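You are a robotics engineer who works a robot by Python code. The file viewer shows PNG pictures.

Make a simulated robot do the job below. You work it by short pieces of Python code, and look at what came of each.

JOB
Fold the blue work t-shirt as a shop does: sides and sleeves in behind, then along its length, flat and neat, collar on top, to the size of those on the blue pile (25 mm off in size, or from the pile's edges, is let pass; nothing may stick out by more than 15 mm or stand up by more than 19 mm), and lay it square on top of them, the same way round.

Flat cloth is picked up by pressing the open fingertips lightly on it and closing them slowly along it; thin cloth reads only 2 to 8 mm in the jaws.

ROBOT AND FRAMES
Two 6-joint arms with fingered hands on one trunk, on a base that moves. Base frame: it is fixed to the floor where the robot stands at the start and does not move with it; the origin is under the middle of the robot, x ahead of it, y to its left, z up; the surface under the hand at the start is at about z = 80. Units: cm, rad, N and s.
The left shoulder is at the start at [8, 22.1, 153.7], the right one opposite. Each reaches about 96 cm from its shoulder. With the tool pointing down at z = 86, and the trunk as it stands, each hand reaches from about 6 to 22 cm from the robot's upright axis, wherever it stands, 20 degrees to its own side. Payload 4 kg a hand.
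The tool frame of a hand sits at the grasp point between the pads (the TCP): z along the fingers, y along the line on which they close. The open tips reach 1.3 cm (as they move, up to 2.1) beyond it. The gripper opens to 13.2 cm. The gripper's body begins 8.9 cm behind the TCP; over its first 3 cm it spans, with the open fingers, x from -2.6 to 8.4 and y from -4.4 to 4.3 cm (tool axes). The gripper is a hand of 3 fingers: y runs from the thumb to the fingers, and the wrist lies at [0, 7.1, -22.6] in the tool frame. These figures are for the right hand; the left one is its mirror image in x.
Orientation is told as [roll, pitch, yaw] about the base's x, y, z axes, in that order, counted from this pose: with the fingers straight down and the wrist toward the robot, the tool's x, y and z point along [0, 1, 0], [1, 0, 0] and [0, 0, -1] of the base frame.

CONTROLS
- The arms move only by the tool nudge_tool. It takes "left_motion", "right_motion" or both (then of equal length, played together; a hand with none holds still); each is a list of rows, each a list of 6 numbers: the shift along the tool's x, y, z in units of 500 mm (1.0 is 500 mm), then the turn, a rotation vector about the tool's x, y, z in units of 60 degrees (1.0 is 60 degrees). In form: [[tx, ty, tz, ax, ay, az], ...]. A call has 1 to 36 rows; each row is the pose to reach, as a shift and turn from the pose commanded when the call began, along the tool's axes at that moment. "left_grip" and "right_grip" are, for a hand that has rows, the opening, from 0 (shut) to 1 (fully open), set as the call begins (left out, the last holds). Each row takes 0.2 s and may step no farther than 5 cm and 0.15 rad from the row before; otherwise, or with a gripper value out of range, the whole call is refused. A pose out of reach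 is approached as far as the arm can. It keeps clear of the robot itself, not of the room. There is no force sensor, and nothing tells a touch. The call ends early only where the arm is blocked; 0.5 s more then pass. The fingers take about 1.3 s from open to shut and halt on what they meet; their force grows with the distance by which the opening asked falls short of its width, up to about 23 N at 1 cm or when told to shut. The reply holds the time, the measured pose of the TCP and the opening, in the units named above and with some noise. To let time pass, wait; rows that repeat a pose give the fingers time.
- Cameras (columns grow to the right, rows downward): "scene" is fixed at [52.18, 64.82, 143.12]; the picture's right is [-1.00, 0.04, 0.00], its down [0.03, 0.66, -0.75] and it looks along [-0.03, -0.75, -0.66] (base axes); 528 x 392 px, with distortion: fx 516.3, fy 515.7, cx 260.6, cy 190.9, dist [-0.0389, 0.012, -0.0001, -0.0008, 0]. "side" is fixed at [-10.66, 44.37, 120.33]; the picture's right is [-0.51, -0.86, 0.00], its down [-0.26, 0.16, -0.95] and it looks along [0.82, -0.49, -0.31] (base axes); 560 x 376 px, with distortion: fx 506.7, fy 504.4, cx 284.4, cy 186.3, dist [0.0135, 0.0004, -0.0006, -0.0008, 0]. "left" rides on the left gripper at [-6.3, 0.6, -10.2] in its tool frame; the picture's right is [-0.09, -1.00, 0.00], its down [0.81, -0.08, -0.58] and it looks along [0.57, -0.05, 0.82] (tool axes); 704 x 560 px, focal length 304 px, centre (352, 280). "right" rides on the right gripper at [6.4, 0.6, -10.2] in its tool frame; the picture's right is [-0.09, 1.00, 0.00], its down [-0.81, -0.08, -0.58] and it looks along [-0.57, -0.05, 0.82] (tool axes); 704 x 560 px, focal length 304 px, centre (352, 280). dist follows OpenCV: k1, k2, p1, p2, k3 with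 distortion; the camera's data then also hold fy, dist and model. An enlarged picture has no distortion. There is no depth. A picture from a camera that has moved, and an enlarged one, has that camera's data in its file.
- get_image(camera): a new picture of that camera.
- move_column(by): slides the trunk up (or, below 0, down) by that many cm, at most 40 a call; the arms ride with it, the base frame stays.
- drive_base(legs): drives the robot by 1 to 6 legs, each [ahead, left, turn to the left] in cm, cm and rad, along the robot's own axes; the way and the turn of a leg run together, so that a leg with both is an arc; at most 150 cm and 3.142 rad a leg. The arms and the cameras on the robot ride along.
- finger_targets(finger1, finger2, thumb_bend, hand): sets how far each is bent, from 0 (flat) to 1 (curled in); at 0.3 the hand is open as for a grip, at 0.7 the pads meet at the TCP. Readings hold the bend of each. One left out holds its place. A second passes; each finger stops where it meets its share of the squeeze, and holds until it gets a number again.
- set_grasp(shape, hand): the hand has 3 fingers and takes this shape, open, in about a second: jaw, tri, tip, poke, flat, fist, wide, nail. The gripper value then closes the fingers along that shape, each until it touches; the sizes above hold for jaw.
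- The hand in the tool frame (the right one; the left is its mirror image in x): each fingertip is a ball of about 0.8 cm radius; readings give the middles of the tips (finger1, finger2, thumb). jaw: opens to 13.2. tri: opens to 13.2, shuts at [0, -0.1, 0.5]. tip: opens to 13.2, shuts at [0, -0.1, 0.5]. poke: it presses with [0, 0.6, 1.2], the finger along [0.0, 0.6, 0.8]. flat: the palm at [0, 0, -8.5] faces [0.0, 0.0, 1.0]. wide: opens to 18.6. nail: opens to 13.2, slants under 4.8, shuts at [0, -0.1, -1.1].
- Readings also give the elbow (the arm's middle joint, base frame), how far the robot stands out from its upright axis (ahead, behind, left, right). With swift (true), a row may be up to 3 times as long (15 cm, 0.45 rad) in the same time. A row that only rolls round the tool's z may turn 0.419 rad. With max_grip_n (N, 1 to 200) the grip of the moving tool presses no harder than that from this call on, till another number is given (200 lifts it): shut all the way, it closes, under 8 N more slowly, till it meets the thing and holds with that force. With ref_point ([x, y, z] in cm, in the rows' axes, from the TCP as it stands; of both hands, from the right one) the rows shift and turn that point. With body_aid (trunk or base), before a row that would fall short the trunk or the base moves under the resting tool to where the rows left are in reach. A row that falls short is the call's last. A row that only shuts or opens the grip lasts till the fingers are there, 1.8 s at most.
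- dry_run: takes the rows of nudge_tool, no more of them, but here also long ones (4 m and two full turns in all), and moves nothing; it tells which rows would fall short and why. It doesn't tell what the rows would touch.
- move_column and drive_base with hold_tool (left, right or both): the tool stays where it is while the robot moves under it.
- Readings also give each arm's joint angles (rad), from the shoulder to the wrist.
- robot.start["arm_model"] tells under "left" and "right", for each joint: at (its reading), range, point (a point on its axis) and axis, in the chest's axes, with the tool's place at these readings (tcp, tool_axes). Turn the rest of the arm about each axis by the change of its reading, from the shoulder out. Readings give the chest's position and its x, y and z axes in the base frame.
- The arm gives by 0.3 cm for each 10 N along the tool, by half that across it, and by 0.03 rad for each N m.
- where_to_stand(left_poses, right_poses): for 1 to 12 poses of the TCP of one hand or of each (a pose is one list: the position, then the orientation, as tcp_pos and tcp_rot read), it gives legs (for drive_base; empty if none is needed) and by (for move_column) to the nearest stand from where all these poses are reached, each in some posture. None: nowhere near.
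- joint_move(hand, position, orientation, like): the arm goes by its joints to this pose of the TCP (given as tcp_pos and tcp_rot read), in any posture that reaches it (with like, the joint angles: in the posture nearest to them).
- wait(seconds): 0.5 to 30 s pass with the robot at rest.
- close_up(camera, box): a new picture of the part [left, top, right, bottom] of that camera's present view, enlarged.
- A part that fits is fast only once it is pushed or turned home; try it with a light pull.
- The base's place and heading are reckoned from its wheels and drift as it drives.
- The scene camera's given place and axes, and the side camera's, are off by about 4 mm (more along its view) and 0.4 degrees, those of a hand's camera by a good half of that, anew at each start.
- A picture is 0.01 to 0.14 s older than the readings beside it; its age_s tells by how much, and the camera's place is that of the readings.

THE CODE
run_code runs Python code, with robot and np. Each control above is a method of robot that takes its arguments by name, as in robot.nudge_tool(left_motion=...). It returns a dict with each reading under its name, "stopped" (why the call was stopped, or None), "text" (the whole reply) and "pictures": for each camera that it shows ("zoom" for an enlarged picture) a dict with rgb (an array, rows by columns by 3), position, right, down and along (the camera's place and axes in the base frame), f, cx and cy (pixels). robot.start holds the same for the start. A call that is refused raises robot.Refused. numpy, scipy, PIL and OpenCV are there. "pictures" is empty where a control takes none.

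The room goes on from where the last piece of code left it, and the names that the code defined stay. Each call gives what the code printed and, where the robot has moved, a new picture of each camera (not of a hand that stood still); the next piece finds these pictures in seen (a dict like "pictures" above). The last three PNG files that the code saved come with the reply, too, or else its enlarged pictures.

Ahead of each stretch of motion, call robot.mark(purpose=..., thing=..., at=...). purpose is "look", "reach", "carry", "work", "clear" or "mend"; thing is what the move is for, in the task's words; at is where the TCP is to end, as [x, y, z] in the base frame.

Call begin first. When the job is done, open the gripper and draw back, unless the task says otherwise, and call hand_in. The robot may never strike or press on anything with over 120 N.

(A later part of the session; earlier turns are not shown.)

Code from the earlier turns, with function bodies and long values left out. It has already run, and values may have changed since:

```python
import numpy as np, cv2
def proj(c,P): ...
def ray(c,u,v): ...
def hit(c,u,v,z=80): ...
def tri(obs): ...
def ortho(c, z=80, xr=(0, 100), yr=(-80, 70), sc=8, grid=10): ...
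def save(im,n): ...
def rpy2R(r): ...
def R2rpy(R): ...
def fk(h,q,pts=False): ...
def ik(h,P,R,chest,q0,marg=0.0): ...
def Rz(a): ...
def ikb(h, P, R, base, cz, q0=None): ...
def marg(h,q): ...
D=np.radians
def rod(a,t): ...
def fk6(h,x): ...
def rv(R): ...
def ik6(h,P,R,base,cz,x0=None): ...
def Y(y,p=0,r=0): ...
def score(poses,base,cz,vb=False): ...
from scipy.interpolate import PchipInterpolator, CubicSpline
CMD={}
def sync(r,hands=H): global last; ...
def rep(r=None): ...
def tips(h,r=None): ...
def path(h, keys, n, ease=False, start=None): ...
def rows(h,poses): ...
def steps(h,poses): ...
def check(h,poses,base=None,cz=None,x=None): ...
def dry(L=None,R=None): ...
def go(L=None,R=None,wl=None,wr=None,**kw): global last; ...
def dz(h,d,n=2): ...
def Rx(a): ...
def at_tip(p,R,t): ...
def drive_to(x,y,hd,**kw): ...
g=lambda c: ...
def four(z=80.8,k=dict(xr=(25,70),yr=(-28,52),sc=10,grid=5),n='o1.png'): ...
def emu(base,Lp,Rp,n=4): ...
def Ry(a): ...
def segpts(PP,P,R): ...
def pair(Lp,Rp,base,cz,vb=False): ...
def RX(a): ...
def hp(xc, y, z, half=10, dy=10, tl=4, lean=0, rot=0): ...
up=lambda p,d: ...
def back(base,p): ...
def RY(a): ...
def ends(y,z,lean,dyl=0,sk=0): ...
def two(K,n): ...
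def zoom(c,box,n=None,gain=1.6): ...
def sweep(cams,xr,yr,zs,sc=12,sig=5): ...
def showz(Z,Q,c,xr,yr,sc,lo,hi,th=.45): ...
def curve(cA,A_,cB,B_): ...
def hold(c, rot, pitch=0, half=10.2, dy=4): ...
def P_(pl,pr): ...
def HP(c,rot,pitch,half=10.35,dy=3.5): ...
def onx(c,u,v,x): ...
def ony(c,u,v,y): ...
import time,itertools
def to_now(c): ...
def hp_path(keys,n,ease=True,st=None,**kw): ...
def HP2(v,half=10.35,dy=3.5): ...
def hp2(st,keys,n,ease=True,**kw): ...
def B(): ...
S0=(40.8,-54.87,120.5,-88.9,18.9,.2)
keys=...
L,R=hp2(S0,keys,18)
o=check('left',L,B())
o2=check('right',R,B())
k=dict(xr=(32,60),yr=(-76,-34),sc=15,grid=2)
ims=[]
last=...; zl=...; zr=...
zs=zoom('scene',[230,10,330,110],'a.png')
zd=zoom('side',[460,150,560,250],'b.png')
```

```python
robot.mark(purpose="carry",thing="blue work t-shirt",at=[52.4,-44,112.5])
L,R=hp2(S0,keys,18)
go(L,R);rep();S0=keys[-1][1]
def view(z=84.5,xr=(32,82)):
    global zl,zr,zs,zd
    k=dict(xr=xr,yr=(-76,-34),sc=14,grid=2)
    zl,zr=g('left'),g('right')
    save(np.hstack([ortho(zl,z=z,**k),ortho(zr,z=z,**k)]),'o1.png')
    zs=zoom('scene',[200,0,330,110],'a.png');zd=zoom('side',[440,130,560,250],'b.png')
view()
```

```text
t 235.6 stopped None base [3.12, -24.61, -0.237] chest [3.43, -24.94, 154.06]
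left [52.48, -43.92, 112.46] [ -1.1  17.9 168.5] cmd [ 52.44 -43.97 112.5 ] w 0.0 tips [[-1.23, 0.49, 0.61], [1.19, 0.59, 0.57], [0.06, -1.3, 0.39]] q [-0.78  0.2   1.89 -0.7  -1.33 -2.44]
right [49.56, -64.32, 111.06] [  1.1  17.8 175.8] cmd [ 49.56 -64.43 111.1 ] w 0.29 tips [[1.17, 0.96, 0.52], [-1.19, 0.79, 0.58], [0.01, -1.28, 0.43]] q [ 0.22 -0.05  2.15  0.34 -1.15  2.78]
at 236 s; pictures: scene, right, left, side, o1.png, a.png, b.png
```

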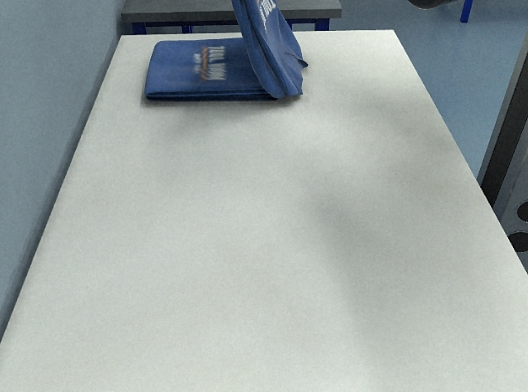

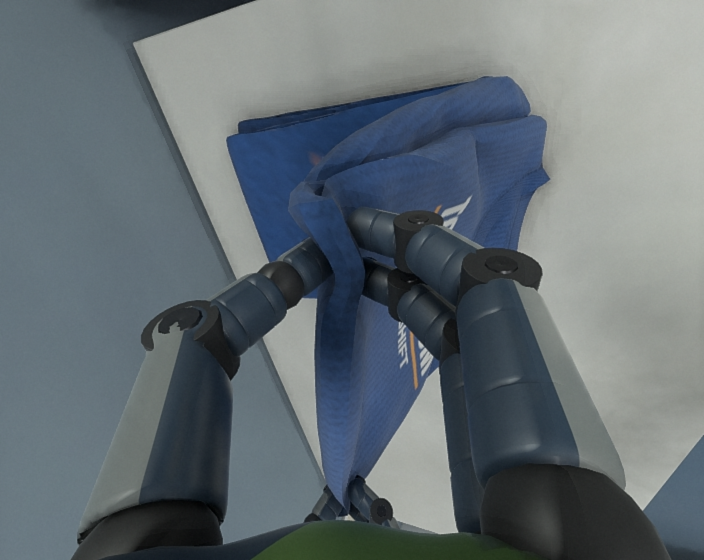

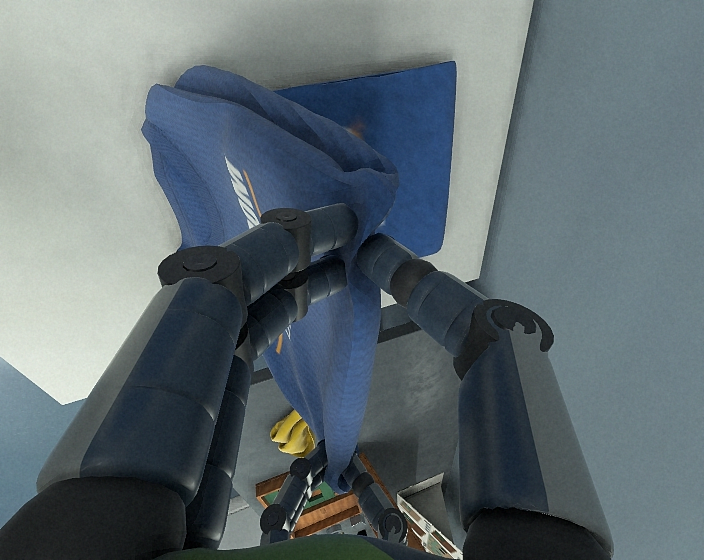

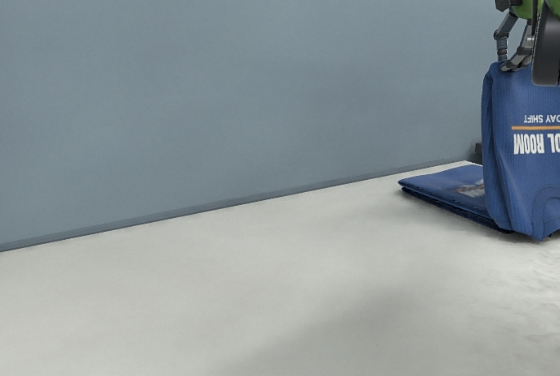

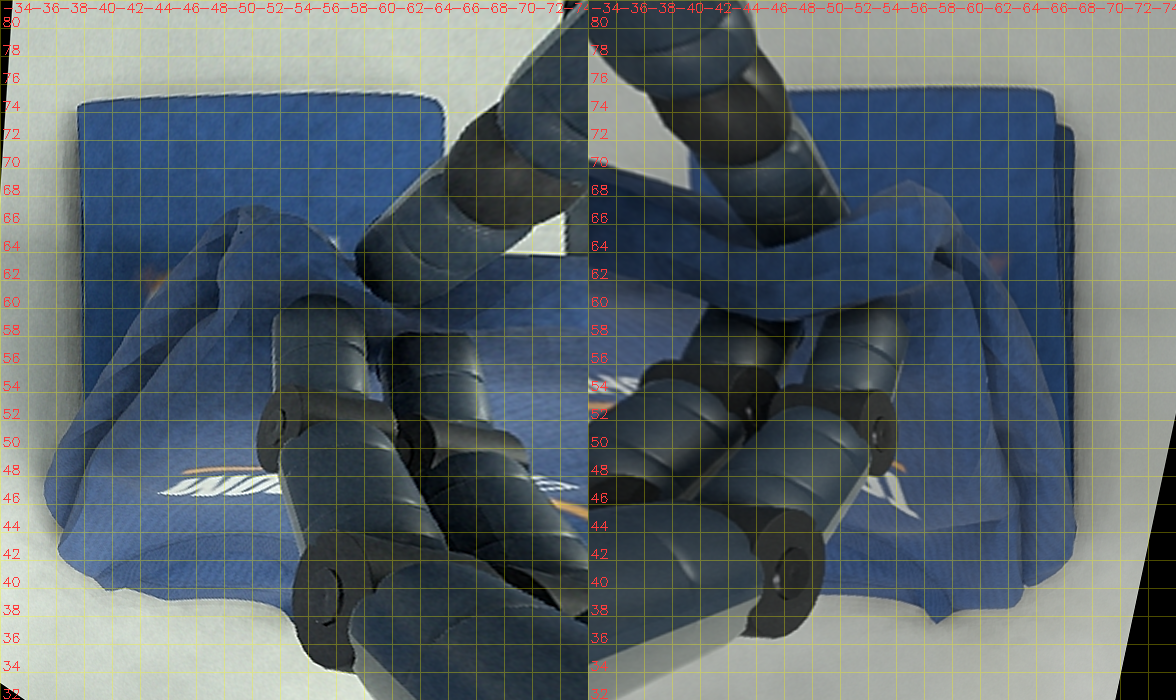

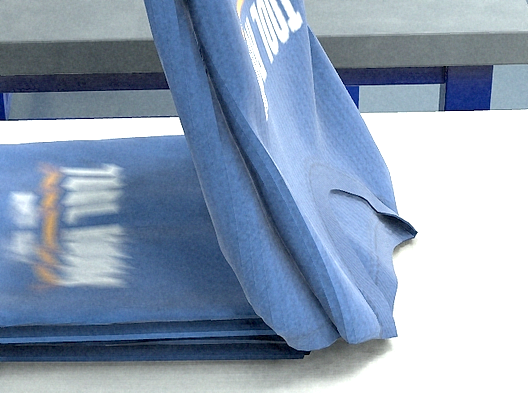

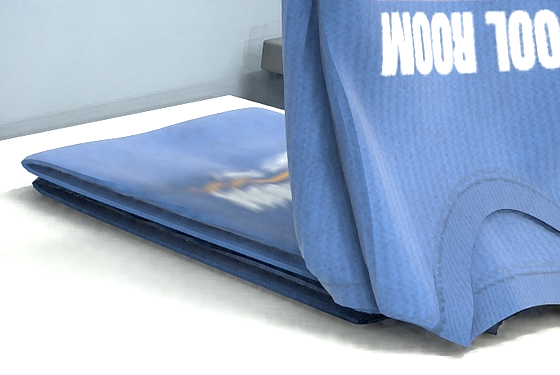

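```python
keys=[(1,(58,-54.6,111.3,-87,16,0))]
L,R=hp2(S0,keys,10)
o=check('left',L,B());o2=check('right',R,B());d=dry(L,R);assert d['text'].startswith('every')
robot.mark(purpose="carry",thing="blue work t-shirt",at=list(map(float,L[-1][0])))
go(L,R);rep();S0=keys[-1][1];view()
```

```text
left steps (np.float64(0.7), np.float64(0.026)) err 0.01 margin 0.56 elbow z 118 wrist x 44
right steps (np.float64(1.22), np.float64(0.026)) err 0.00 margin 0.23 elbow z 116 wrist x 46
t 238.7 stopped None base [3.12, -24.61, -0.237] chest [3.49, -24.99, 154.06]
left [57.43, -44.19, 111.32] [ -1.1  16.2 179.5] cmd [ 57.46 -44.26 111.3 ] w 0.0 tips [[-1.23, 0.49, 0.61], [1.19, 0.59, 0.57], [0.06, -1.3, 0.39]] q [-0.71  0.33  1.69 -0.77 -1.38 -2.31]
right [58.58, -64.89, 111.26] [   0.8   16.  -173.5] cmd [ 58.54 -64.94 111.3 ] w 0.29 tips [[1.17, 0.96, 0.52], [-1.19, 0.79, 0.58], [0.01, -1.28, 0.43]] q [ 0.18  0.21  1.86  0.46 -1.2   2.63]
at 239 s; pictures: scene, right, left, side, o1.png, a.png, b.png
```

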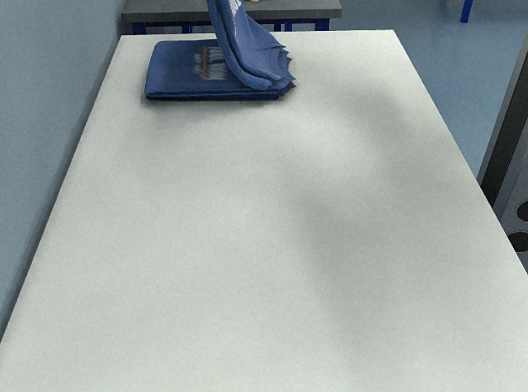

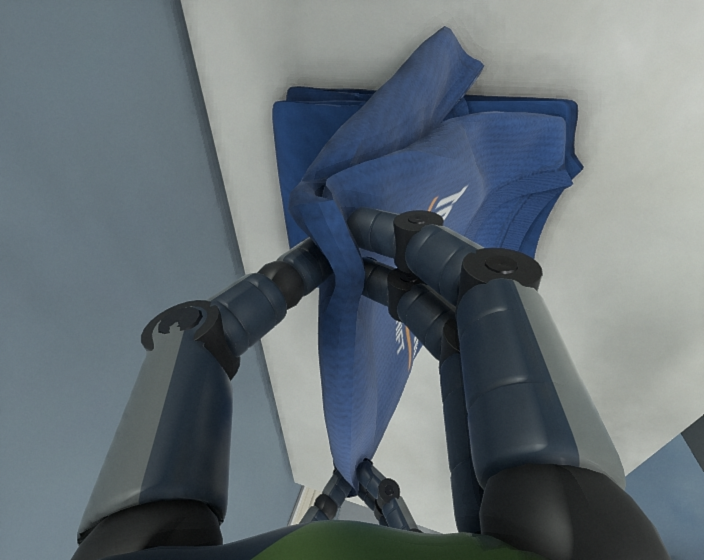

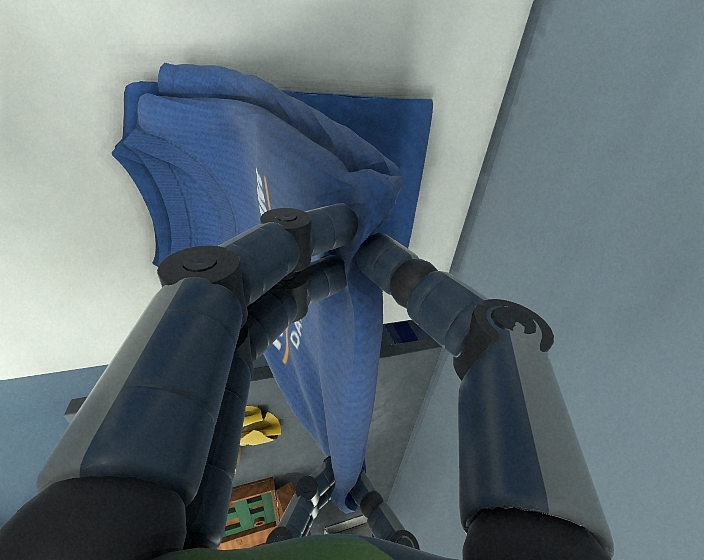

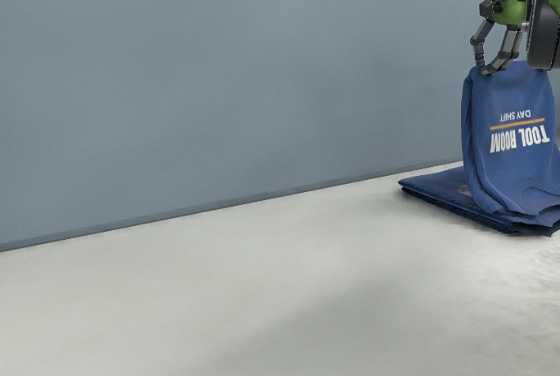

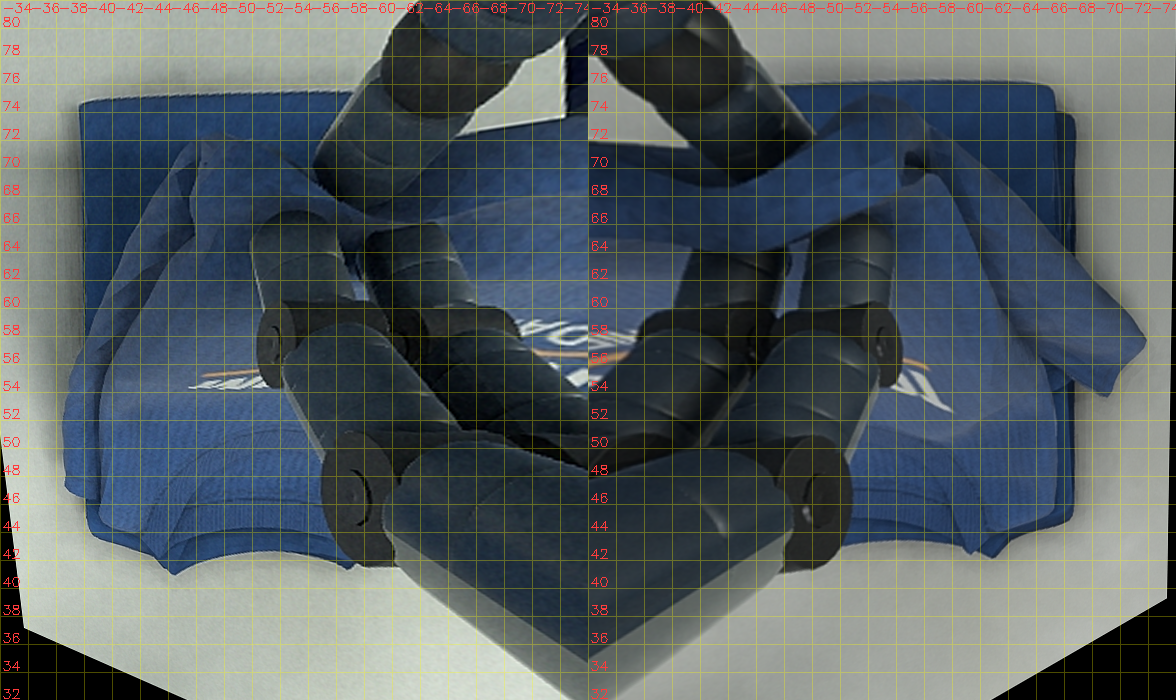

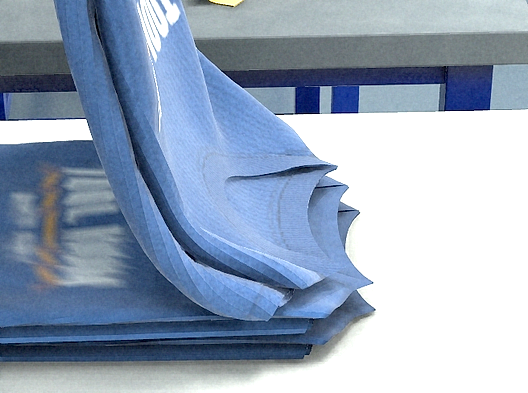

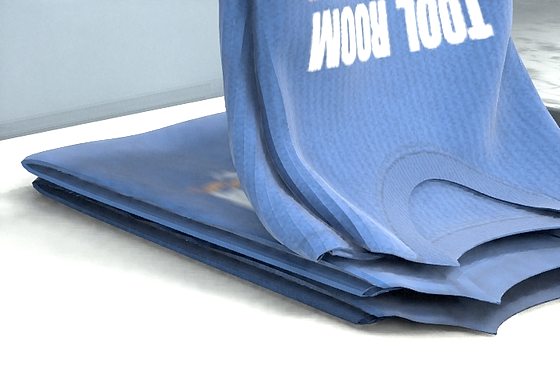

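```python
a=zoom('right',[290,10,590,248],'a.png')
def best(poses,czs=(134,),xs=(-10,-4,2),ys=range(-33,30,6),hs=range(-10,70,10),top=3):
    out=[]
    for cz in czs:
      for bx in xs:
        for by in ys:
            c=np.mean([np.r_[(p[0][0]+p[1][0])/2] for p in poses],0)
            br=np.degrees(np.arctan2(c[1]-by,c[0]-bx))
            if not -5<br<55 or np.hypot(c[1]-by,c[0]-bx)>75: continue
            for hd in hs:
                if abs(hd-br)>25: continue
                m,gp=9,99
                for p in poses:
                    a,b_=pair(*p,(bx,by,hd),cz);m=min(m,a);gp=min(gp,b_)
                    if m<0:break
                if m>0:out.append((min(m,(gp-9)/20),round(m,2),round(gp,1),(bx,by,hd,cz)))
    out.sort(reverse=True);return [tuple(map(lambda v:v if isinstance(v,tuple) else float(v),o[1:])) for o in out[:top]]
t0=time.time()
for rot,(xn,yn) in [(0,(50,8)),(-15,(48,5)),(-25,(46,3))]:
    dv=Rz(D(rot))@[0,1,0];n_=np.array([xn,yn,82.3])
    print(rot,(xn,yn))
    print('  collar',best([HP(n_+32*dv,rot,p) for p in (-17,10)],czs=(130,138)))
    print('  hem   ',best([HP(n_-32*dv,rot,p) for p in (0,18)],czs=(130,138)))
print(time.time()-t0)
```

```text
0 (50, 8)
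  collar [(0.49, 16.6, (2, -9, 60, 130)), (0.34, 16.0, (2, -3, 50, 138)), (0.39, 15.7, (2, -3, 60, 130))]
  hem    [(0.01, 9.3, (-10, -33, 10, 138)), (0.08, 6.7, (-10, -33, 20, 138)), (0.01, 5.4, (-10, -21, 10, 138))]
-15 (48, 5)
  collar [(0.48, 17.9, (2, -3, 50, 138)), (0.43, 17.5, (2, -3, 60, 130)), (0.42, 18.0, (2, -3, 50, 130))]
  hem    [(0.09, 10.0, (-10, -33, 20, 138)), (0.04, 10.2, (-10, -33, 30, 130)), (0.04, 10.7, (-10, -33, 10, 138))]
-25 (46, 3)
  collar [(0.44, 17.6, (2, 3, 50, 138)), (0.43, 18.2, (2, 3, 40, 138)), (0.47, 17.6, (-4, 3, 40, 130))]
  hem    [(0.21, 12.7, (-10, -33, 30, 138)), (0.14, 13.9, (-10, -33, 20, 138)), (0.12, 13.5, (-4, -33, 30, 138))]
4.2940733432769775
at 239 s; pictures: a.png
```

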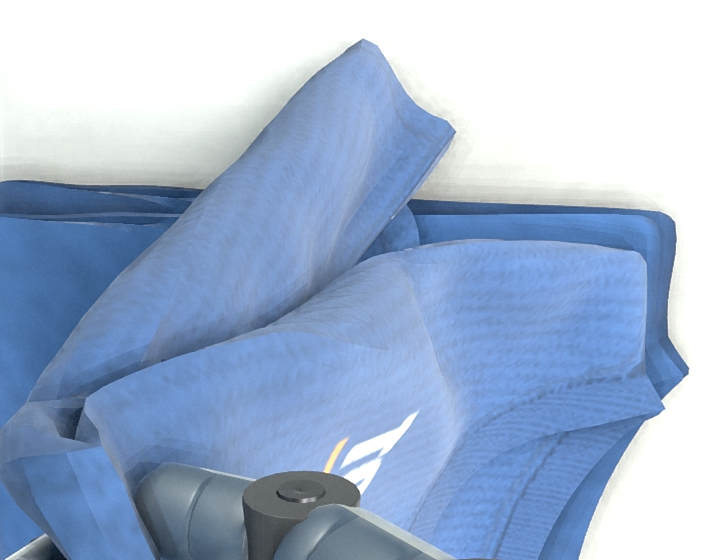

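```python
t0=time.time()
for rot,(xn,yn) in [(-10,(48,13)),(-15,(47,12)),(-20,(46,10)),(-25,(45,8)),(-30,(44,8))]:
    dv=Rz(D(rot))@[0,1,0];n_=np.array([xn,yn,82.3])
    print(rot,(xn,yn),'hem at',(n_-32*dv).round(0),'collar',(n_+32*dv).round(0))
    print('  collar',best([HP(n_+32*dv,rot,p) for p in (-17,10)],czs=(134,),ys=range(-15,12,5),top=2))
    print('  hem   ',best([HP(n_-32*dv,rot,p) for p in (0,18)],czs=(134,),ys=(-33,-28),top=2))
    out=[]
    for bx,by,hd in itertools.product((-4,2),range(-30,0,5),(20,30,40)):
        a=pair(*HP(n_+27*dv+[0,0,36],rot,20),(bx,by,hd),154);b_=pair(*HP(n_+[0,0,1],rot,5),(bx,by,hd),134);c=pair(*HP(n_+14*dv+[0,0,21],rot,20),(bx,by,hd),134)
        out.append((round(min(a[0],b_[0],c[0]),2),round(min(a[1],b_[1],c[1]),1),(bx,by,hd)))
    print('  lay   ',[(float(a),float(b_),c) for a,b_,c in sorted(out,reverse=True)[:3]])
print(time.time()-t0)
```

```text
-10 (48, 13) hem at [ 42. -19.  82.] collar [54. 45. 82.]
  collar [(0.46, 17.6, (2, 0, 60, 134)), (0.48, 17.2, (2, 5, 50, 134))]
  hem    [(0.1, 11.2, (-10, -33, 20, 134)), (0.08, 11.6, (-4, -33, 30, 134))]
  lay    [(0.38, 17.9, (2, -20, 40)), (0.35, 15.6, (-4, -15, 40)), (0.31, 16.8, (2, -15, 40))]
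-15 (47, 12) hem at [ 39. -19.  82.] collar [55. 43. 82.]
  collar [(0.44, 18.2, (2, 5, 40, 134)), (0.43, 17.9, (2, 5, 50, 134))]
  hem    [(0.18, 12.6, (-10, -33, 30, 134)), (0.17, 12.4, (-4, -33, 40, 134))]
  lay    [(0.4, 16.8, (-4, -15, 40)), (0.33, 15.6, (-4, -10, 40)), (0.32, 18.2, (2, -15, 30))]
-20 (46, 10) hem at [ 35. -20.  82.] collar [57. 40. 82.]
  collar [(0.44, 17.7, (2, 10, 40, 134)), (0.41, 18.0, (2, 10, 30, 134))]
  hem    [(0.2, 14.1, (-10, -33, 30, 134)), (0.2, 13.8, (-4, -33, 40, 134))]
  lay    [(0.36, 18.1, (-4, -15, 30)), (0.36, 16.4, (-4, -10, 40)), (0.34, 17.8, (-4, -15, 40))]
-25 (45, 8) hem at [ 31. -21.  82.] collar [59. 37. 82.]
  collar [(0.43, 17.3, (2, 10, 50, 134)), (0.41, 18.3, (2, 10, 30, 134))]
  hem    [(0.28, 14.2, (-10, -33, 40, 134)), (0.23, 15.5, (-10, -33, 30, 134))]
  lay    [(0.33, 15.5, (-4, -5, 40)), (0.32, 18.9, (-4, -15, 20)), (0.32, 17.9, (-4, -10, 30))]
-30 (44, 8) hem at [ 28. -20.  82.] collar [60. 36. 82.]
  collar [(0.44, 18.0, (-4, 10, 40, 134)), (0.36, 18.5, (2, 10, 40, 134))]
  hem    [(0.35, 16.9, (-10, -33, 40, 134)), (0.3, 18.2, (-10, -33, 30, 134))]
  lay    [(0.3, 18.1, (-4, -5, 20)), (0.29, 17.7, (-4, -5, 30)), (0.29, 16.9, (-4, -5, 40))]
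3.515583038330078
at 239 s; pictures: none, as the robot has not moved
```

```python
for rot,(xn,yn) in [(-20,(46,10)),(-20,(45,7)),(-25,(45,8)),(-25,(43,6))]:
    dv=Rz(D(rot))@[0,1,0];n_=np.array([xn,yn,82.3]);out=[]
    for bx,by,hd in itertools.product((-6,-2,2),range(-20,10,4),(25,35,45)):
        a=pair(*HP(n_+35*dv+[0,0,35],rot,20),(bx,by,hd),154)
        if a[0]<.1: continue
        b_=pair(*HP(n_+[0,0,1],rot,5),(bx,by,hd),134);c=pair(*HP(n_+13*dv+[0,0,20],rot,20),(bx,by,hd),134);e=pair(*HP(n_+31*dv,rot,0,half=13),(bx,by,hd),134)
        out.append((round(min(a[0],b_[0],c[0]),2),round(min(a[1],b_[1],c[1]),1),round(e[0],2),(bx,by,hd)))
    print(rot,(xn,yn),[(float(a),float(b_),float(e),c) for a,b_,e,c in sorted(out,reverse=True)[:5]])
```

```text
-20 (46, 10) [(0.39, 16.3, -12.05, (-6, -12, 45)), (0.38, 15.1, -28.84, (-6, -8, 45)), (0.35, 15.8, -0.63, (-2, -8, 45)), (0.34, 17.0, -31.13, (-2, -12, 45)), (0.33, 13.9, -6.33, (-6, -4, 45))]
-20 (45, 7) [(0.39, 15.6, -28.38, (-6, -12, 45)), (0.37, 16.8, -21.77, (-6, -16, 45)), (0.35, 16.3, -0.44, (-2, -12, 45)), (0.34, 14.3, -4.35, (-6, -8, 45)), (0.32, 17.5, -29.1, (-2, -16, 45))]
-25 (45, 8) [(0.37, 15.8, -17.98, (-6, -8, 45)), (0.37, 14.4, 0.32, (-6, -4, 45)), (0.36, 16.7, -5.31, (-6, -8, 35)), (0.34, 17.1, -27.46, (-6, -12, 45)), (0.33, 14.8, 0.49, (-2, -4, 45))]
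-25 (43, 6) [(0.37, 15.4, 0.37, (-6, -8, 45)), (0.33, 17.6, -4.84, (-6, -12, 35)), (0.33, 16.8, -13.11, (-6, -12, 45)), (0.33, 13.9, 0.55, (-6, -4, 45)), (0.32, 16.3, -5.09, (-6, -8, 35))]
at 239 s; pictures: none, as the robot has not moved
```

```python
keys=[(1,(54,-54,121.3,-85,20,0))]
L,R=hp2(S0,keys,8)
o=check('left',L,B());o2=check('right',R,B());d=dry(L,R);assert d['text'].startswith('every')
robot.mark(purpose="mend",thing="blue work t-shirt (hem fold fell open)",at=[41,29,121])
go(L,R)
last['robot x, y, heading'][:2]=last['chest position'][:2]
r=drive_to(-2,-4,45);rep()
```

```text
left steps (np.float64(1.84), np.float64(0.013)) err 0.01 margin 0.40 elbow z 120 wrist x 44
right steps (np.float64(1.79), np.float64(0.013)) err 0.01 margin 0.30 elbow z 118 wrist x 45
t 244.5 stopped None base [-2.34, -3.57, 0.748] chest [-1.9, -3.55, 154.05]
left [40.99, 27.6, 121.27] [  -1.4   19.8 -122.2] cmd [ 40.99  27.6  121.27] w 0.0 tips [[-1.23, 0.49, 0.61], [1.19, 0.59, 0.57], [-0.05, -1.19, 0.39]] q [-0.81  0.36  1.93 -0.88 -1.6  -2.44]
right [59.22, 17.77, 121.26] [   1.1   19.9 -114.8] cmd [ 59.22  17.77 121.26] w 0.26 tips [[1.17, 0.96, 0.52], [-1.19, 0.79, 0.58], [0.01, -1.28, 0.43]] q [ 0.24  0.23  2.14  0.52 -1.43  2.71]
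at 245 s; pictures: scene, right, left, side
```

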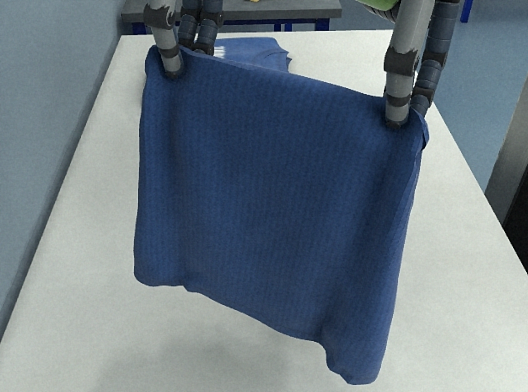

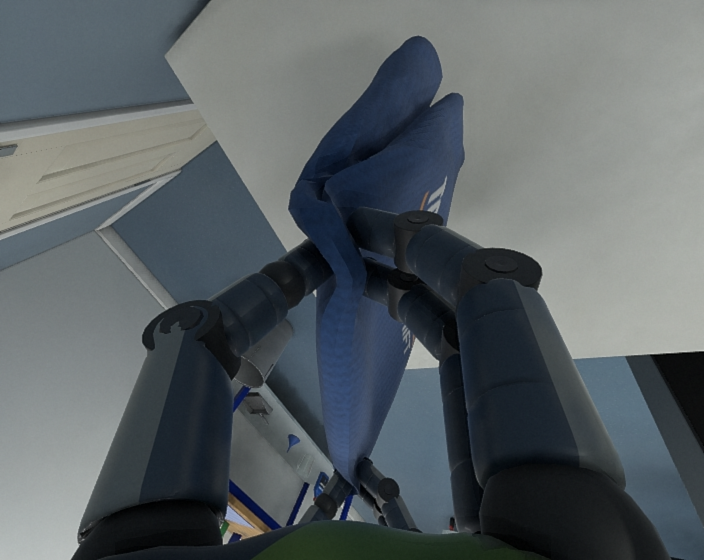

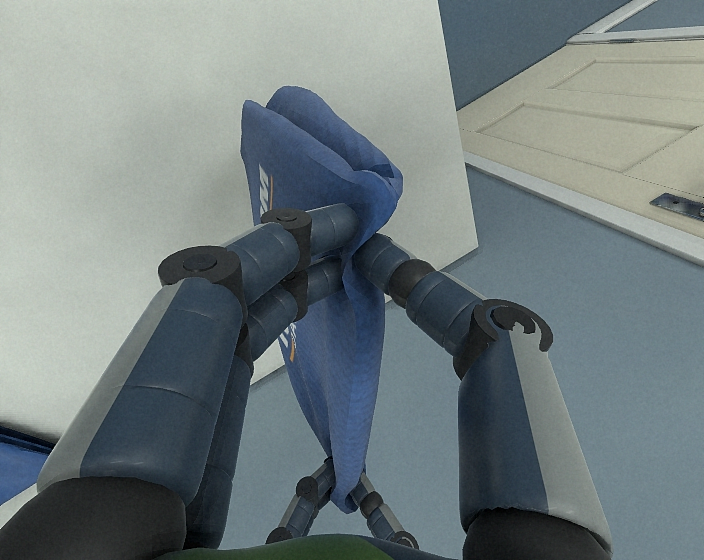

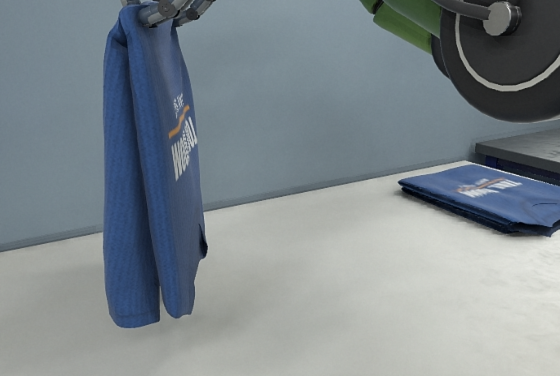

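```python
ROT=-24;dv=Rz(D(ROT))@[0,1,0];ev=Rz(D(ROT))@[1,0,0];N0=np.array([45,8,0.])
def Q(s,e=0,z=0): return N0+s*dv+e*ev+[0,0,z]
bb=(B()[0],B()[1],np.degrees(B()[2]))
prof=[(35,118.5,20),(30,114.5,20),(22,110.5,20),(15,104,20),(9,97,20),(4,90,20),(1.5,84,18)]
for cz in (154,148,144,140,136):
    print(cz,[np.round(pair(*HP(Q(s,0,z),ROT,p),bb,cz),2).tolist() for s,z,p in prof], np.round(pair(*HP((50.1,22.7,121.3),-28.4,20),bb,cz),2))
```

```text
154 [[0.4, 19.63], [0.44, 19.22], [0.52, 18.43], [0.61, 17.02], [0.61, 15.31], [0.62, 14.15], [0.64, 14.45]] [ 0.3 19.7]
148 [[0.33, 19.88], [0.36, 19.51], [0.43, 18.81], [0.52, 17.52], [0.51, 15.48], [0.52, 13.73], [0.58, 13.47]] [ 0.21 20.38]
144 [[0.29, 20.07], [0.32, 19.75], [0.37, 19.13], [0.45, 17.98], [0.45, 15.84], [0.46, 13.75], [0.51, 13.1]] [ 0.15 20.62]
140 [[0.25, 20.27], [0.28, 20.01], [0.31, 19.49], [0.39, 18.39], [0.4, 16.38], [0.41, 14.02], [0.45, 13.0]] [ 0.1 20.7]
136 [[0.22, 20.44], [0.24, 20.27], [0.26, 19.88], [0.33, 18.87], [0.34, 17.1], [0.35, 14.53], [0.38, 13.24]] [ 0.05 20.7 ]
at 245 s; pictures: none, as the robot has not moved
```

```python
def V(s,z,pitch=20,e=0,rot=None,tilt=0): return (*Q(s,e,z),ROT if rot is None else rot,pitch,tilt)
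S0=(50.1,22.68,121.27,-28.4,19.9,0)
keys=[(.42,V(35,118.3)),(.56,V(32.5,115)),(.72,V(26,111.3)),(1,V(16.5,103))]
L,R=hp2(S0,keys,26)
o=check('left',L,B());o2=check('right',R,B());d=dry(L,R);assert d['text'].startswith('every'),d['text']
robot.mark(purpose="mend",thing="blue work t-shirt (lay it on the table again)",at=list(map(float,L[-1][0])))
go(L,R);rep();S0=keys[-1][1]
```

```text
left steps (np.float64(2.51), np.float64(0.009)) err 0.01 margin 0.42 elbow z 119 wrist x 44
right steps (np.float64(2.51), np.float64(0.009)) err 0.01 margin 0.29 elbow z 117 wrist x 63
t 252.9 stopped None base [-2.35, -3.56, 0.748] chest [-2.04, -3.4, 154.06]
left [42.2, 27.39, 102.97] [  -1.1   20.  -117.6] cmd [ 42.26  27.28 103.  ] w 0.0 tips [[-1.23, 0.49, 0.61], [1.19, 0.59, 0.57], [-0.05, -1.19, 0.39]] q [-0.83  0.26  1.52 -0.97 -1.35 -1.96]
right [61.09, 18.98, 103.0] [   1.3   20.  -110.2] cmd [ 61.17  18.86 103.  ] w 0.26 tips [[1.17, 0.96, 0.52], [-1.19, 0.79, 0.58], [0.01, -1.14, 0.46]] q [ 0.26  0.11  1.71  0.72 -1.03  2.29]
at 253 s; pictures: scene, right, left, side
```

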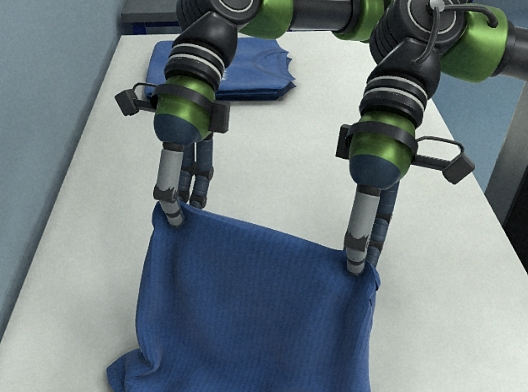

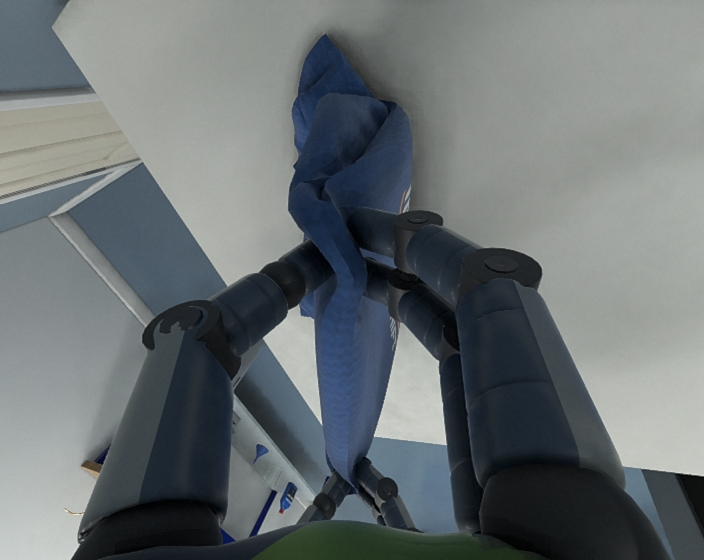

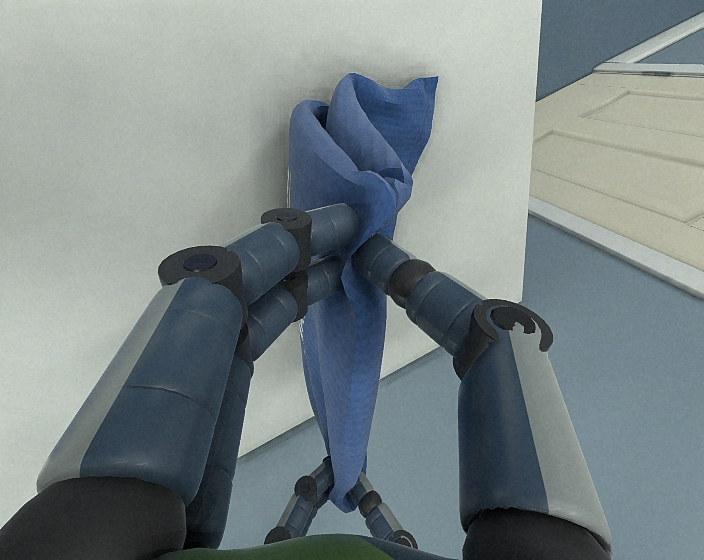

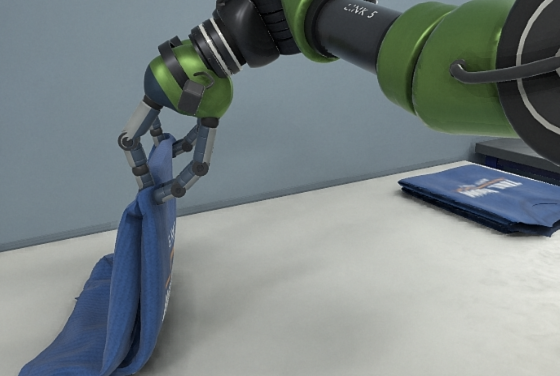

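```python
keys=[(.35,V(10,96.5)),(.7,V(4.3,89.5)),(1,V(1.3,83.4,18))]
L,R=hp2(S0,keys,14)
o=check('left',L,B());o2=check('right',R,B());d=dry(L,R);assert d['text'].startswith('every'),d['text']
robot.mark(purpose="mend",thing="blue work t-shirt (lay it on the table again)",at=list(map(float,L[-1][0])))
go(L,R);rep();S0=keys[-1][1]
four(z=81.5,k=dict(xr=(22,82),yr=(-6,56),sc=10,grid=5))
```

```text
left steps (np.float64(2.58), np.float64(0.009)) err 0.00 margin 0.59 elbow z 118 wrist x 36
right steps (np.float64(2.58), np.float64(0.009)) err 0.01 margin 0.73 elbow z 116 wrist x 55
t 257.2 stopped None base [-2.35, -3.56, 0.748] chest [-2.12, -3.51, 154.06]
left [36.05, 13.48, 83.4] [  -0.9   18.1 -117.5] cmd [36.07 13.4  83.4 ] w 0.0 tips [[-1.29, 0.36, 0.55], [1.19, 0.59, 0.57], [-0.05, -1.19, 0.39]] q [-1.14  0.3   0.88 -1.07 -1.3  -1.28]
right [54.9, 5.11, 83.46] [   1.5   18.2 -110.1] cmd [54.98  4.98 83.4 ] w 0.26 tips [[1.17, 0.96, 0.52], [-1.19, 0.79, 0.58], [0.01, -1.14, 0.46]] q [ 0.54 -0.1   1.38  1.09 -0.93  1.58]
at 257 s; pictures: scene, right, left, side, o1.png
```

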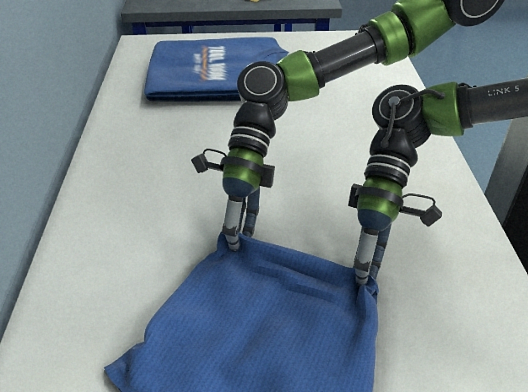

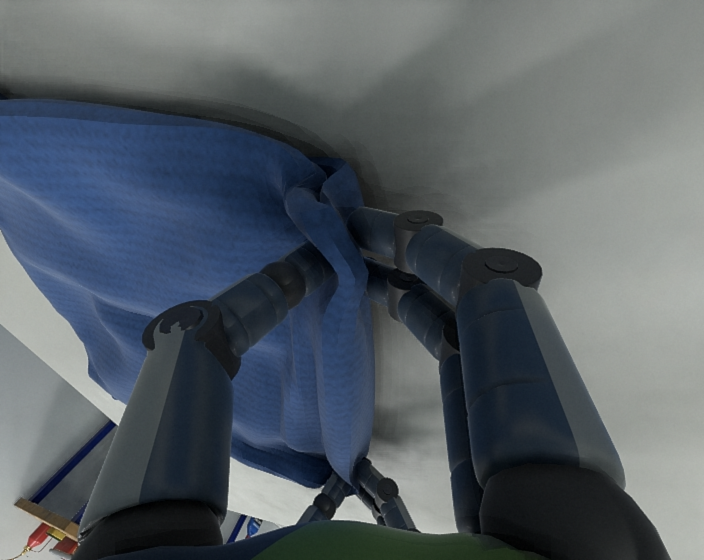

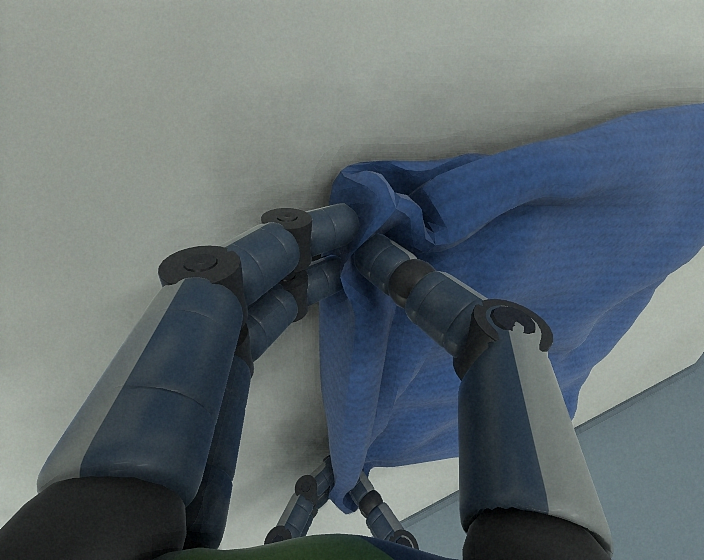

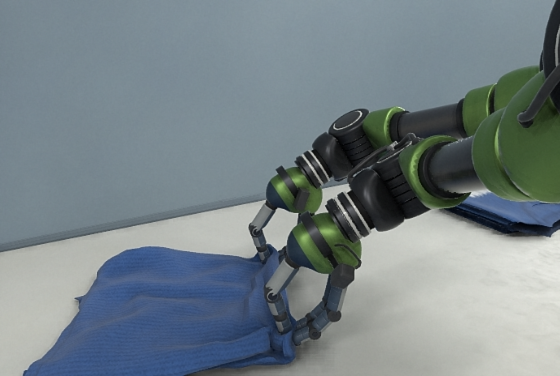

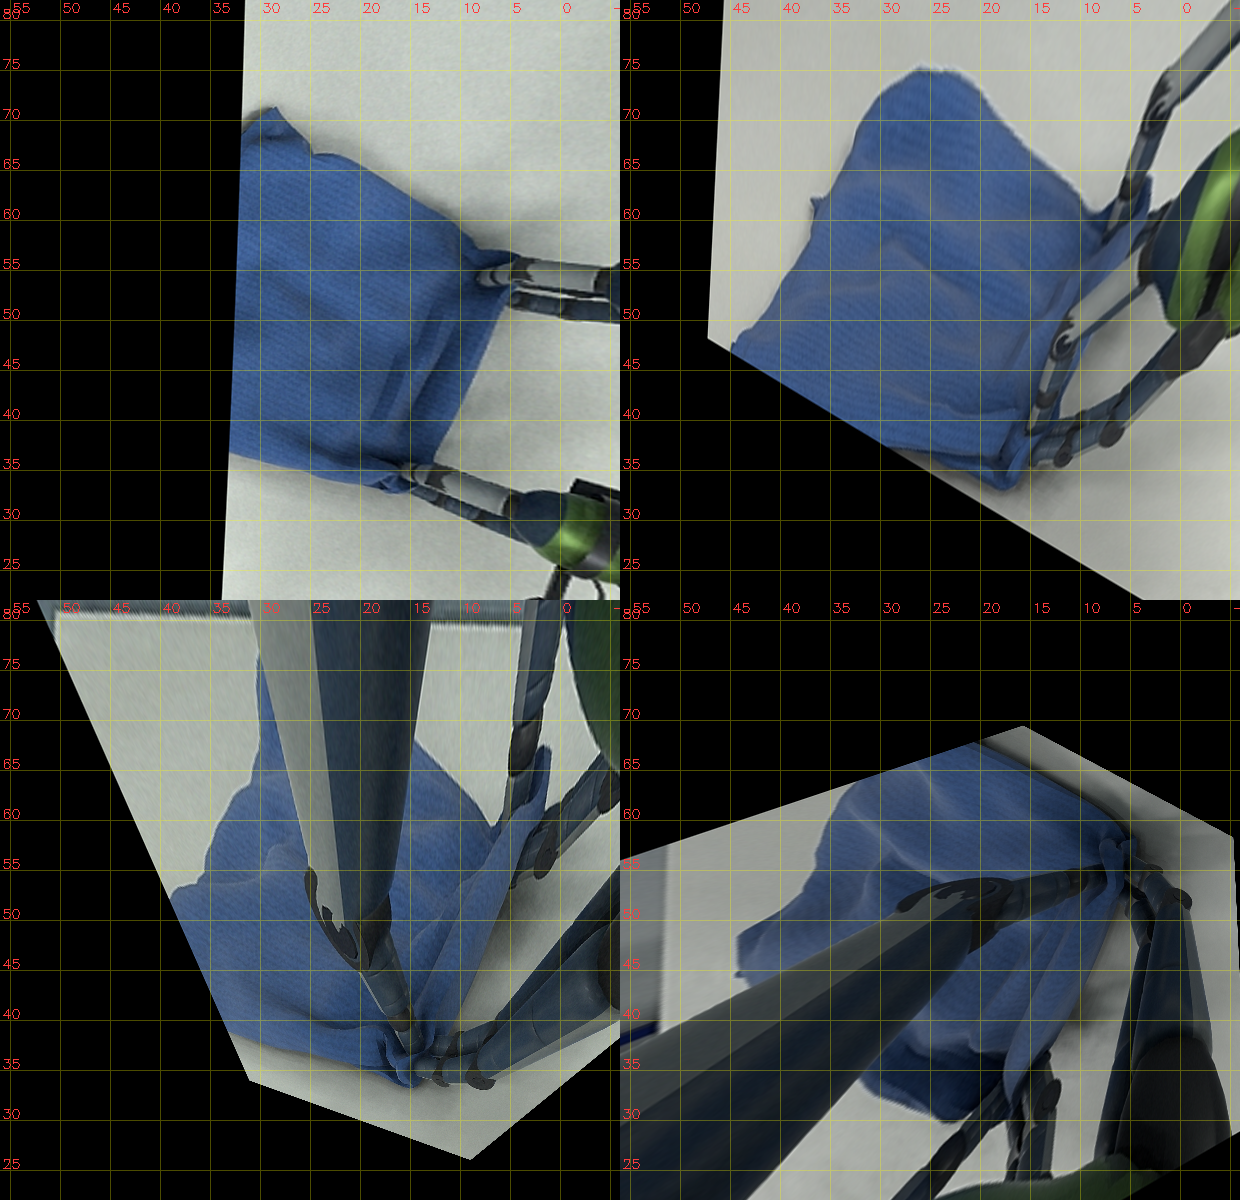

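```python
robot.mark(purpose="mend",thing="hem of the blue work t-shirt",at=list(map(float,Q(29,-13,96))))
def HW(s,z,pitch,half,e=0,dy=3.5): return hold(Q(s,e,z),ROT,pitch,half,dy)
K=[(.12,HW(1.0,83.6,18,10.35)),(.35,HW(1.2,89,14,10.5)),(1,HW(29,112,8,13.5))]
L,R=two(K,17)
o=check('left',L,B());o2=check('right',R,B());d=dry(L,R);assert d['text'].startswith('every'),d['text']
go([CMD['left']]+L,[CMD['right']]+R,4.5,4.5)
sync(robot.move_column(by=-15));rep()
def orthoS(c,z=81,sr=(-5,45),er=(-25,25),sc=12,grid=5):
    # picture: up = +s (to the collar), right = +e (far side)
    ss=np.arange(sr[1],sr[0],-1/sc);es=np.arange(er[0],er[1],1/sc)
    E_,S_=np.meshgrid(es,ss);P=N0+S_[...,None]*dv+E_[...,None]*ev+[0,0,z]
    uv=np.nan_to_num(proj(c,P),nan=-1e4).astype(np.float32)
    im=cv2.remap(np.ascontiguousarray(c['rgb']),uv[...,0],uv[...,1],cv2.INTER_CUBIC,borderValue=(0,0,0))
    m=im.max(2)>0
    im=(255*np.clip(im/255.*(150/max(np.percentile(im[m][:,2],35),1) if m.any() else 1),0,1)).astype(np.uint8)
    o=im.copy()
    for s in np.arange(np.ceil(sr[0]/grid)*grid,sr[1]+.01,grid):
        r=int(round((sr[1]-s)*sc));cv2.line(o,(0,r),(im.shape[1],r),(255,255,0),1)
    for e in np.arange(np.ceil(er[0]/grid)*grid,er[1]+.01,grid):
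        q=int(round((e-er[0])*sc));cv2.line(o,(q,0),(q,im.shape[0]),(255,255,0),1)
    im=cv2.addWeighted(im,.72,o,.28,0)
    for s in np.arange(np.ceil(sr[0]/grid)*grid,sr[1]+.01,grid): cv2.putText(im,f'{s:g}',(2,int(round((sr[1]-s)*sc))-2),0,.45,(255,40,40),1)
    for e in np.arange(np.ceil(er[0]/grid)*grid,er[1]+.01,grid): cv2.putText(im,f'{e:g}',(int(round((e-er[0])*sc))+2,12),0,.45,(255,40,40),1)
    return im
def SE(p): p=np.array(p,float);return np.array([(p-N0)@dv,(p-N0)@ev,p[2]]).round(2)
def fourS(n='o1.png',**k):
    save(np.vstack([np.hstack([orthoS(g('scene'),**k),orthoS(g('side'),**k)]),np.hstack([orthoS(g('left'),**k),orthoS(g('right'),**k)])]),n)
fourS(z=81.3,sr=(-5,42),er=(-25,25))
```

```text
left steps (np.float64(4.95), np.float64(0.024)) err 0.00 margin 0.56 elbow z 118 wrist x 40
right steps (np.float64(4.95), np.float64(0.024)) err 0.00 margin 0.45 elbow z 116 wrist x 65
t 264.4 stopped None base [-2.35, -3.56, 0.748] chest [-1.94, -3.26, 139.03]
left [44.44, 40.21, 97.04] [  -0.5    8.1 -117.5] cmd [44.44 40.21 97.04] w 4.51 tips [[-1.24, 2.94, 0.6], [1.19, 3.09, 0.52], [0.01, -3.16, 0.46]] q [-0.51  0.47  1.55 -0.61 -1.42 -2.39]
right [69.06, 29.2, 97.13] [   0.6    8.1 -110.4] cmd [69.06 29.2  97.13] w 4.55 tips [[1.2, 3.1, 0.54], [-1.16, 3.08, 0.51], [0.06, -3.18, 0.44]] q [ 0.12  0.59  1.35  0.45 -1.22  2.56]
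at 264 s; pictures: scene, right, left, side, o1.png
```

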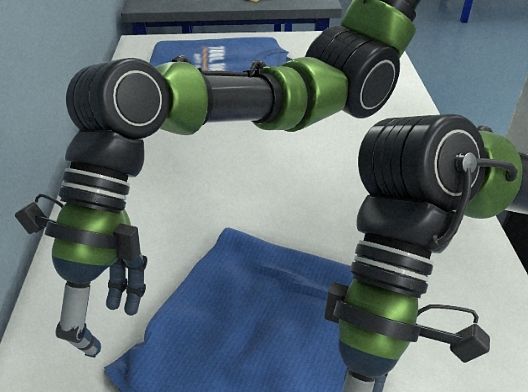

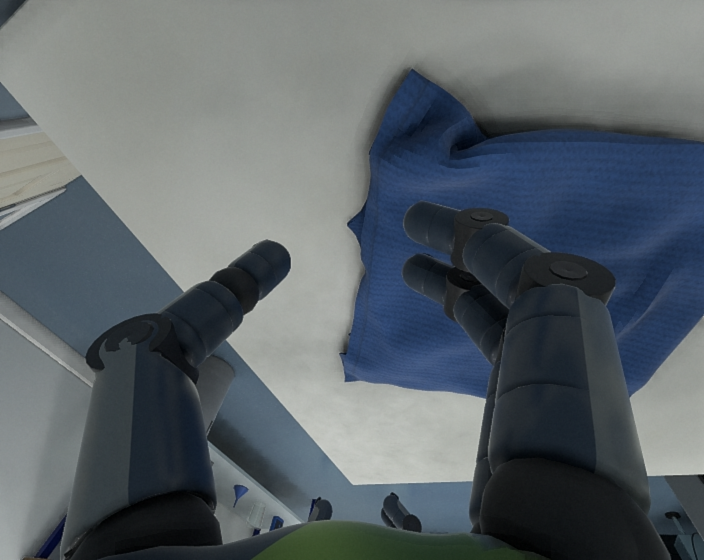

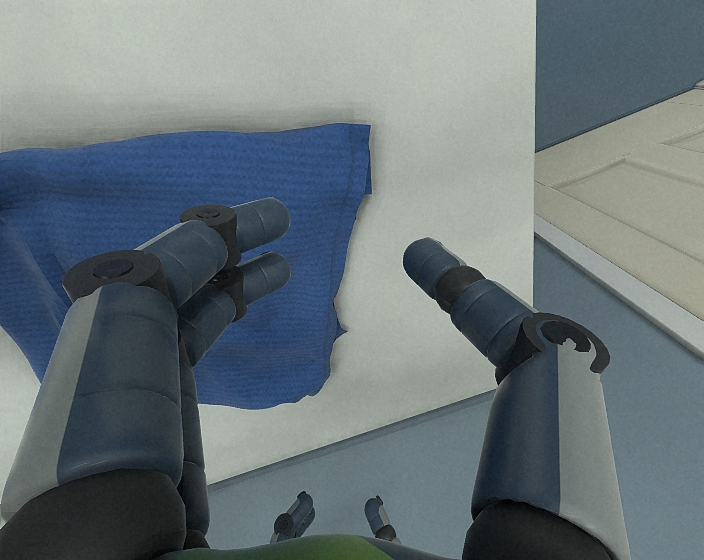

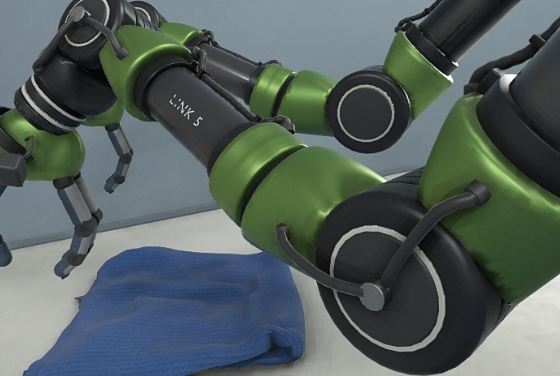

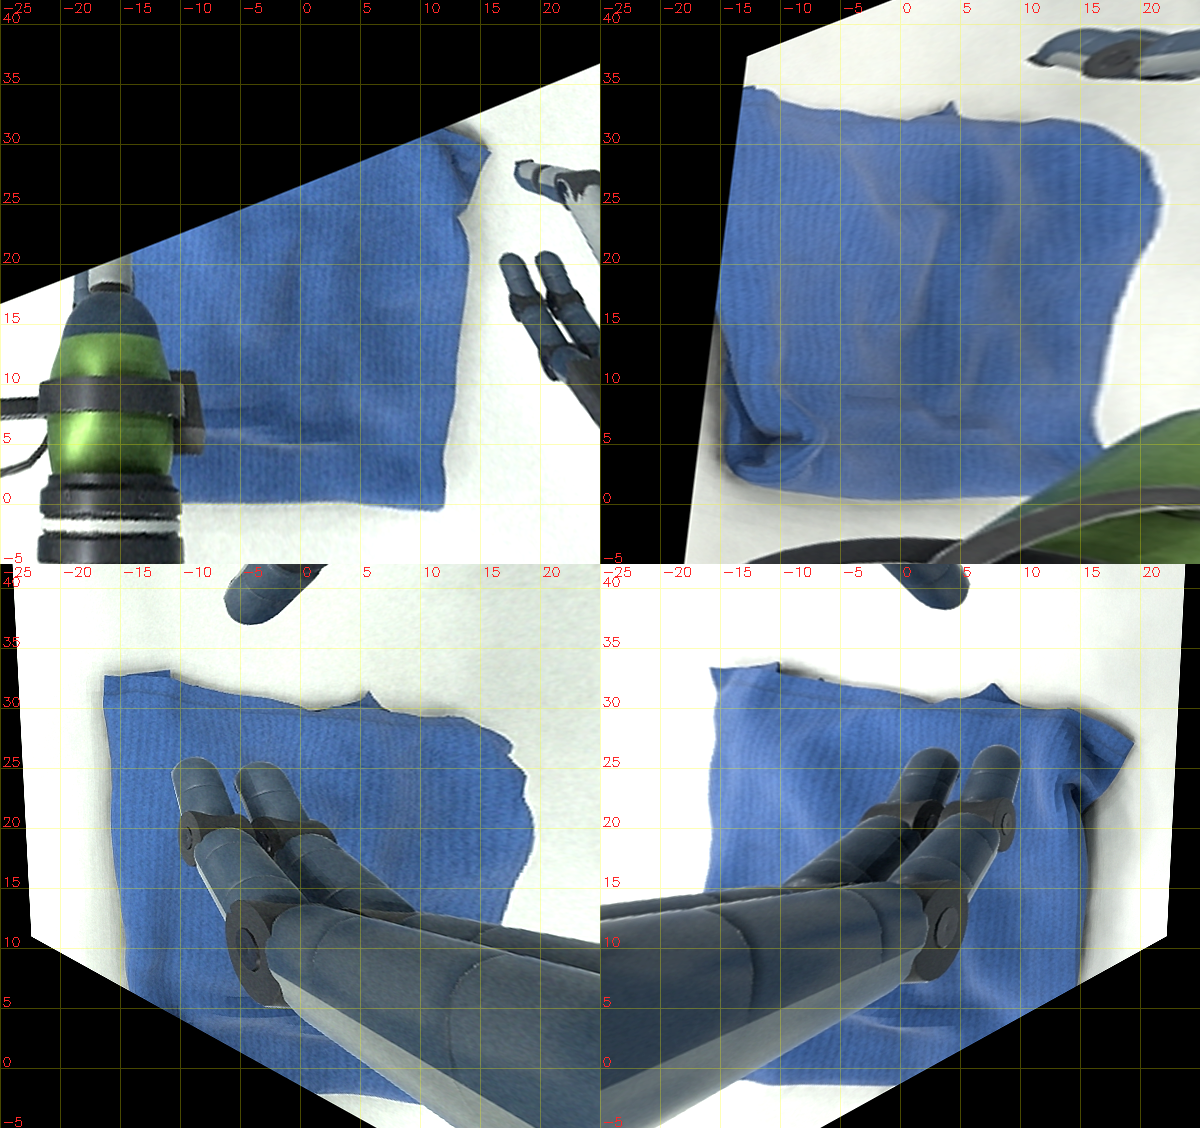

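```python
zr=zoom('right',[320,50,540,225],'a.png');zl=zoom('left',[260,100,420,228],'b.png')
zl2=zoom('left',[290,290,410,420]);zr2=zoom('right',[300,290,420,400])
save(np.hstack([orthoS(zl,z=81,sr=(20,37),er=(-21,-4),sc=34,grid=1),orthoS(zr,z=81,sr=(17,34),er=(5,22),sc=34,grid=1)]),'o1.png')
```

```text
at 264 s; pictures: a.png, b.png, o1.png
```

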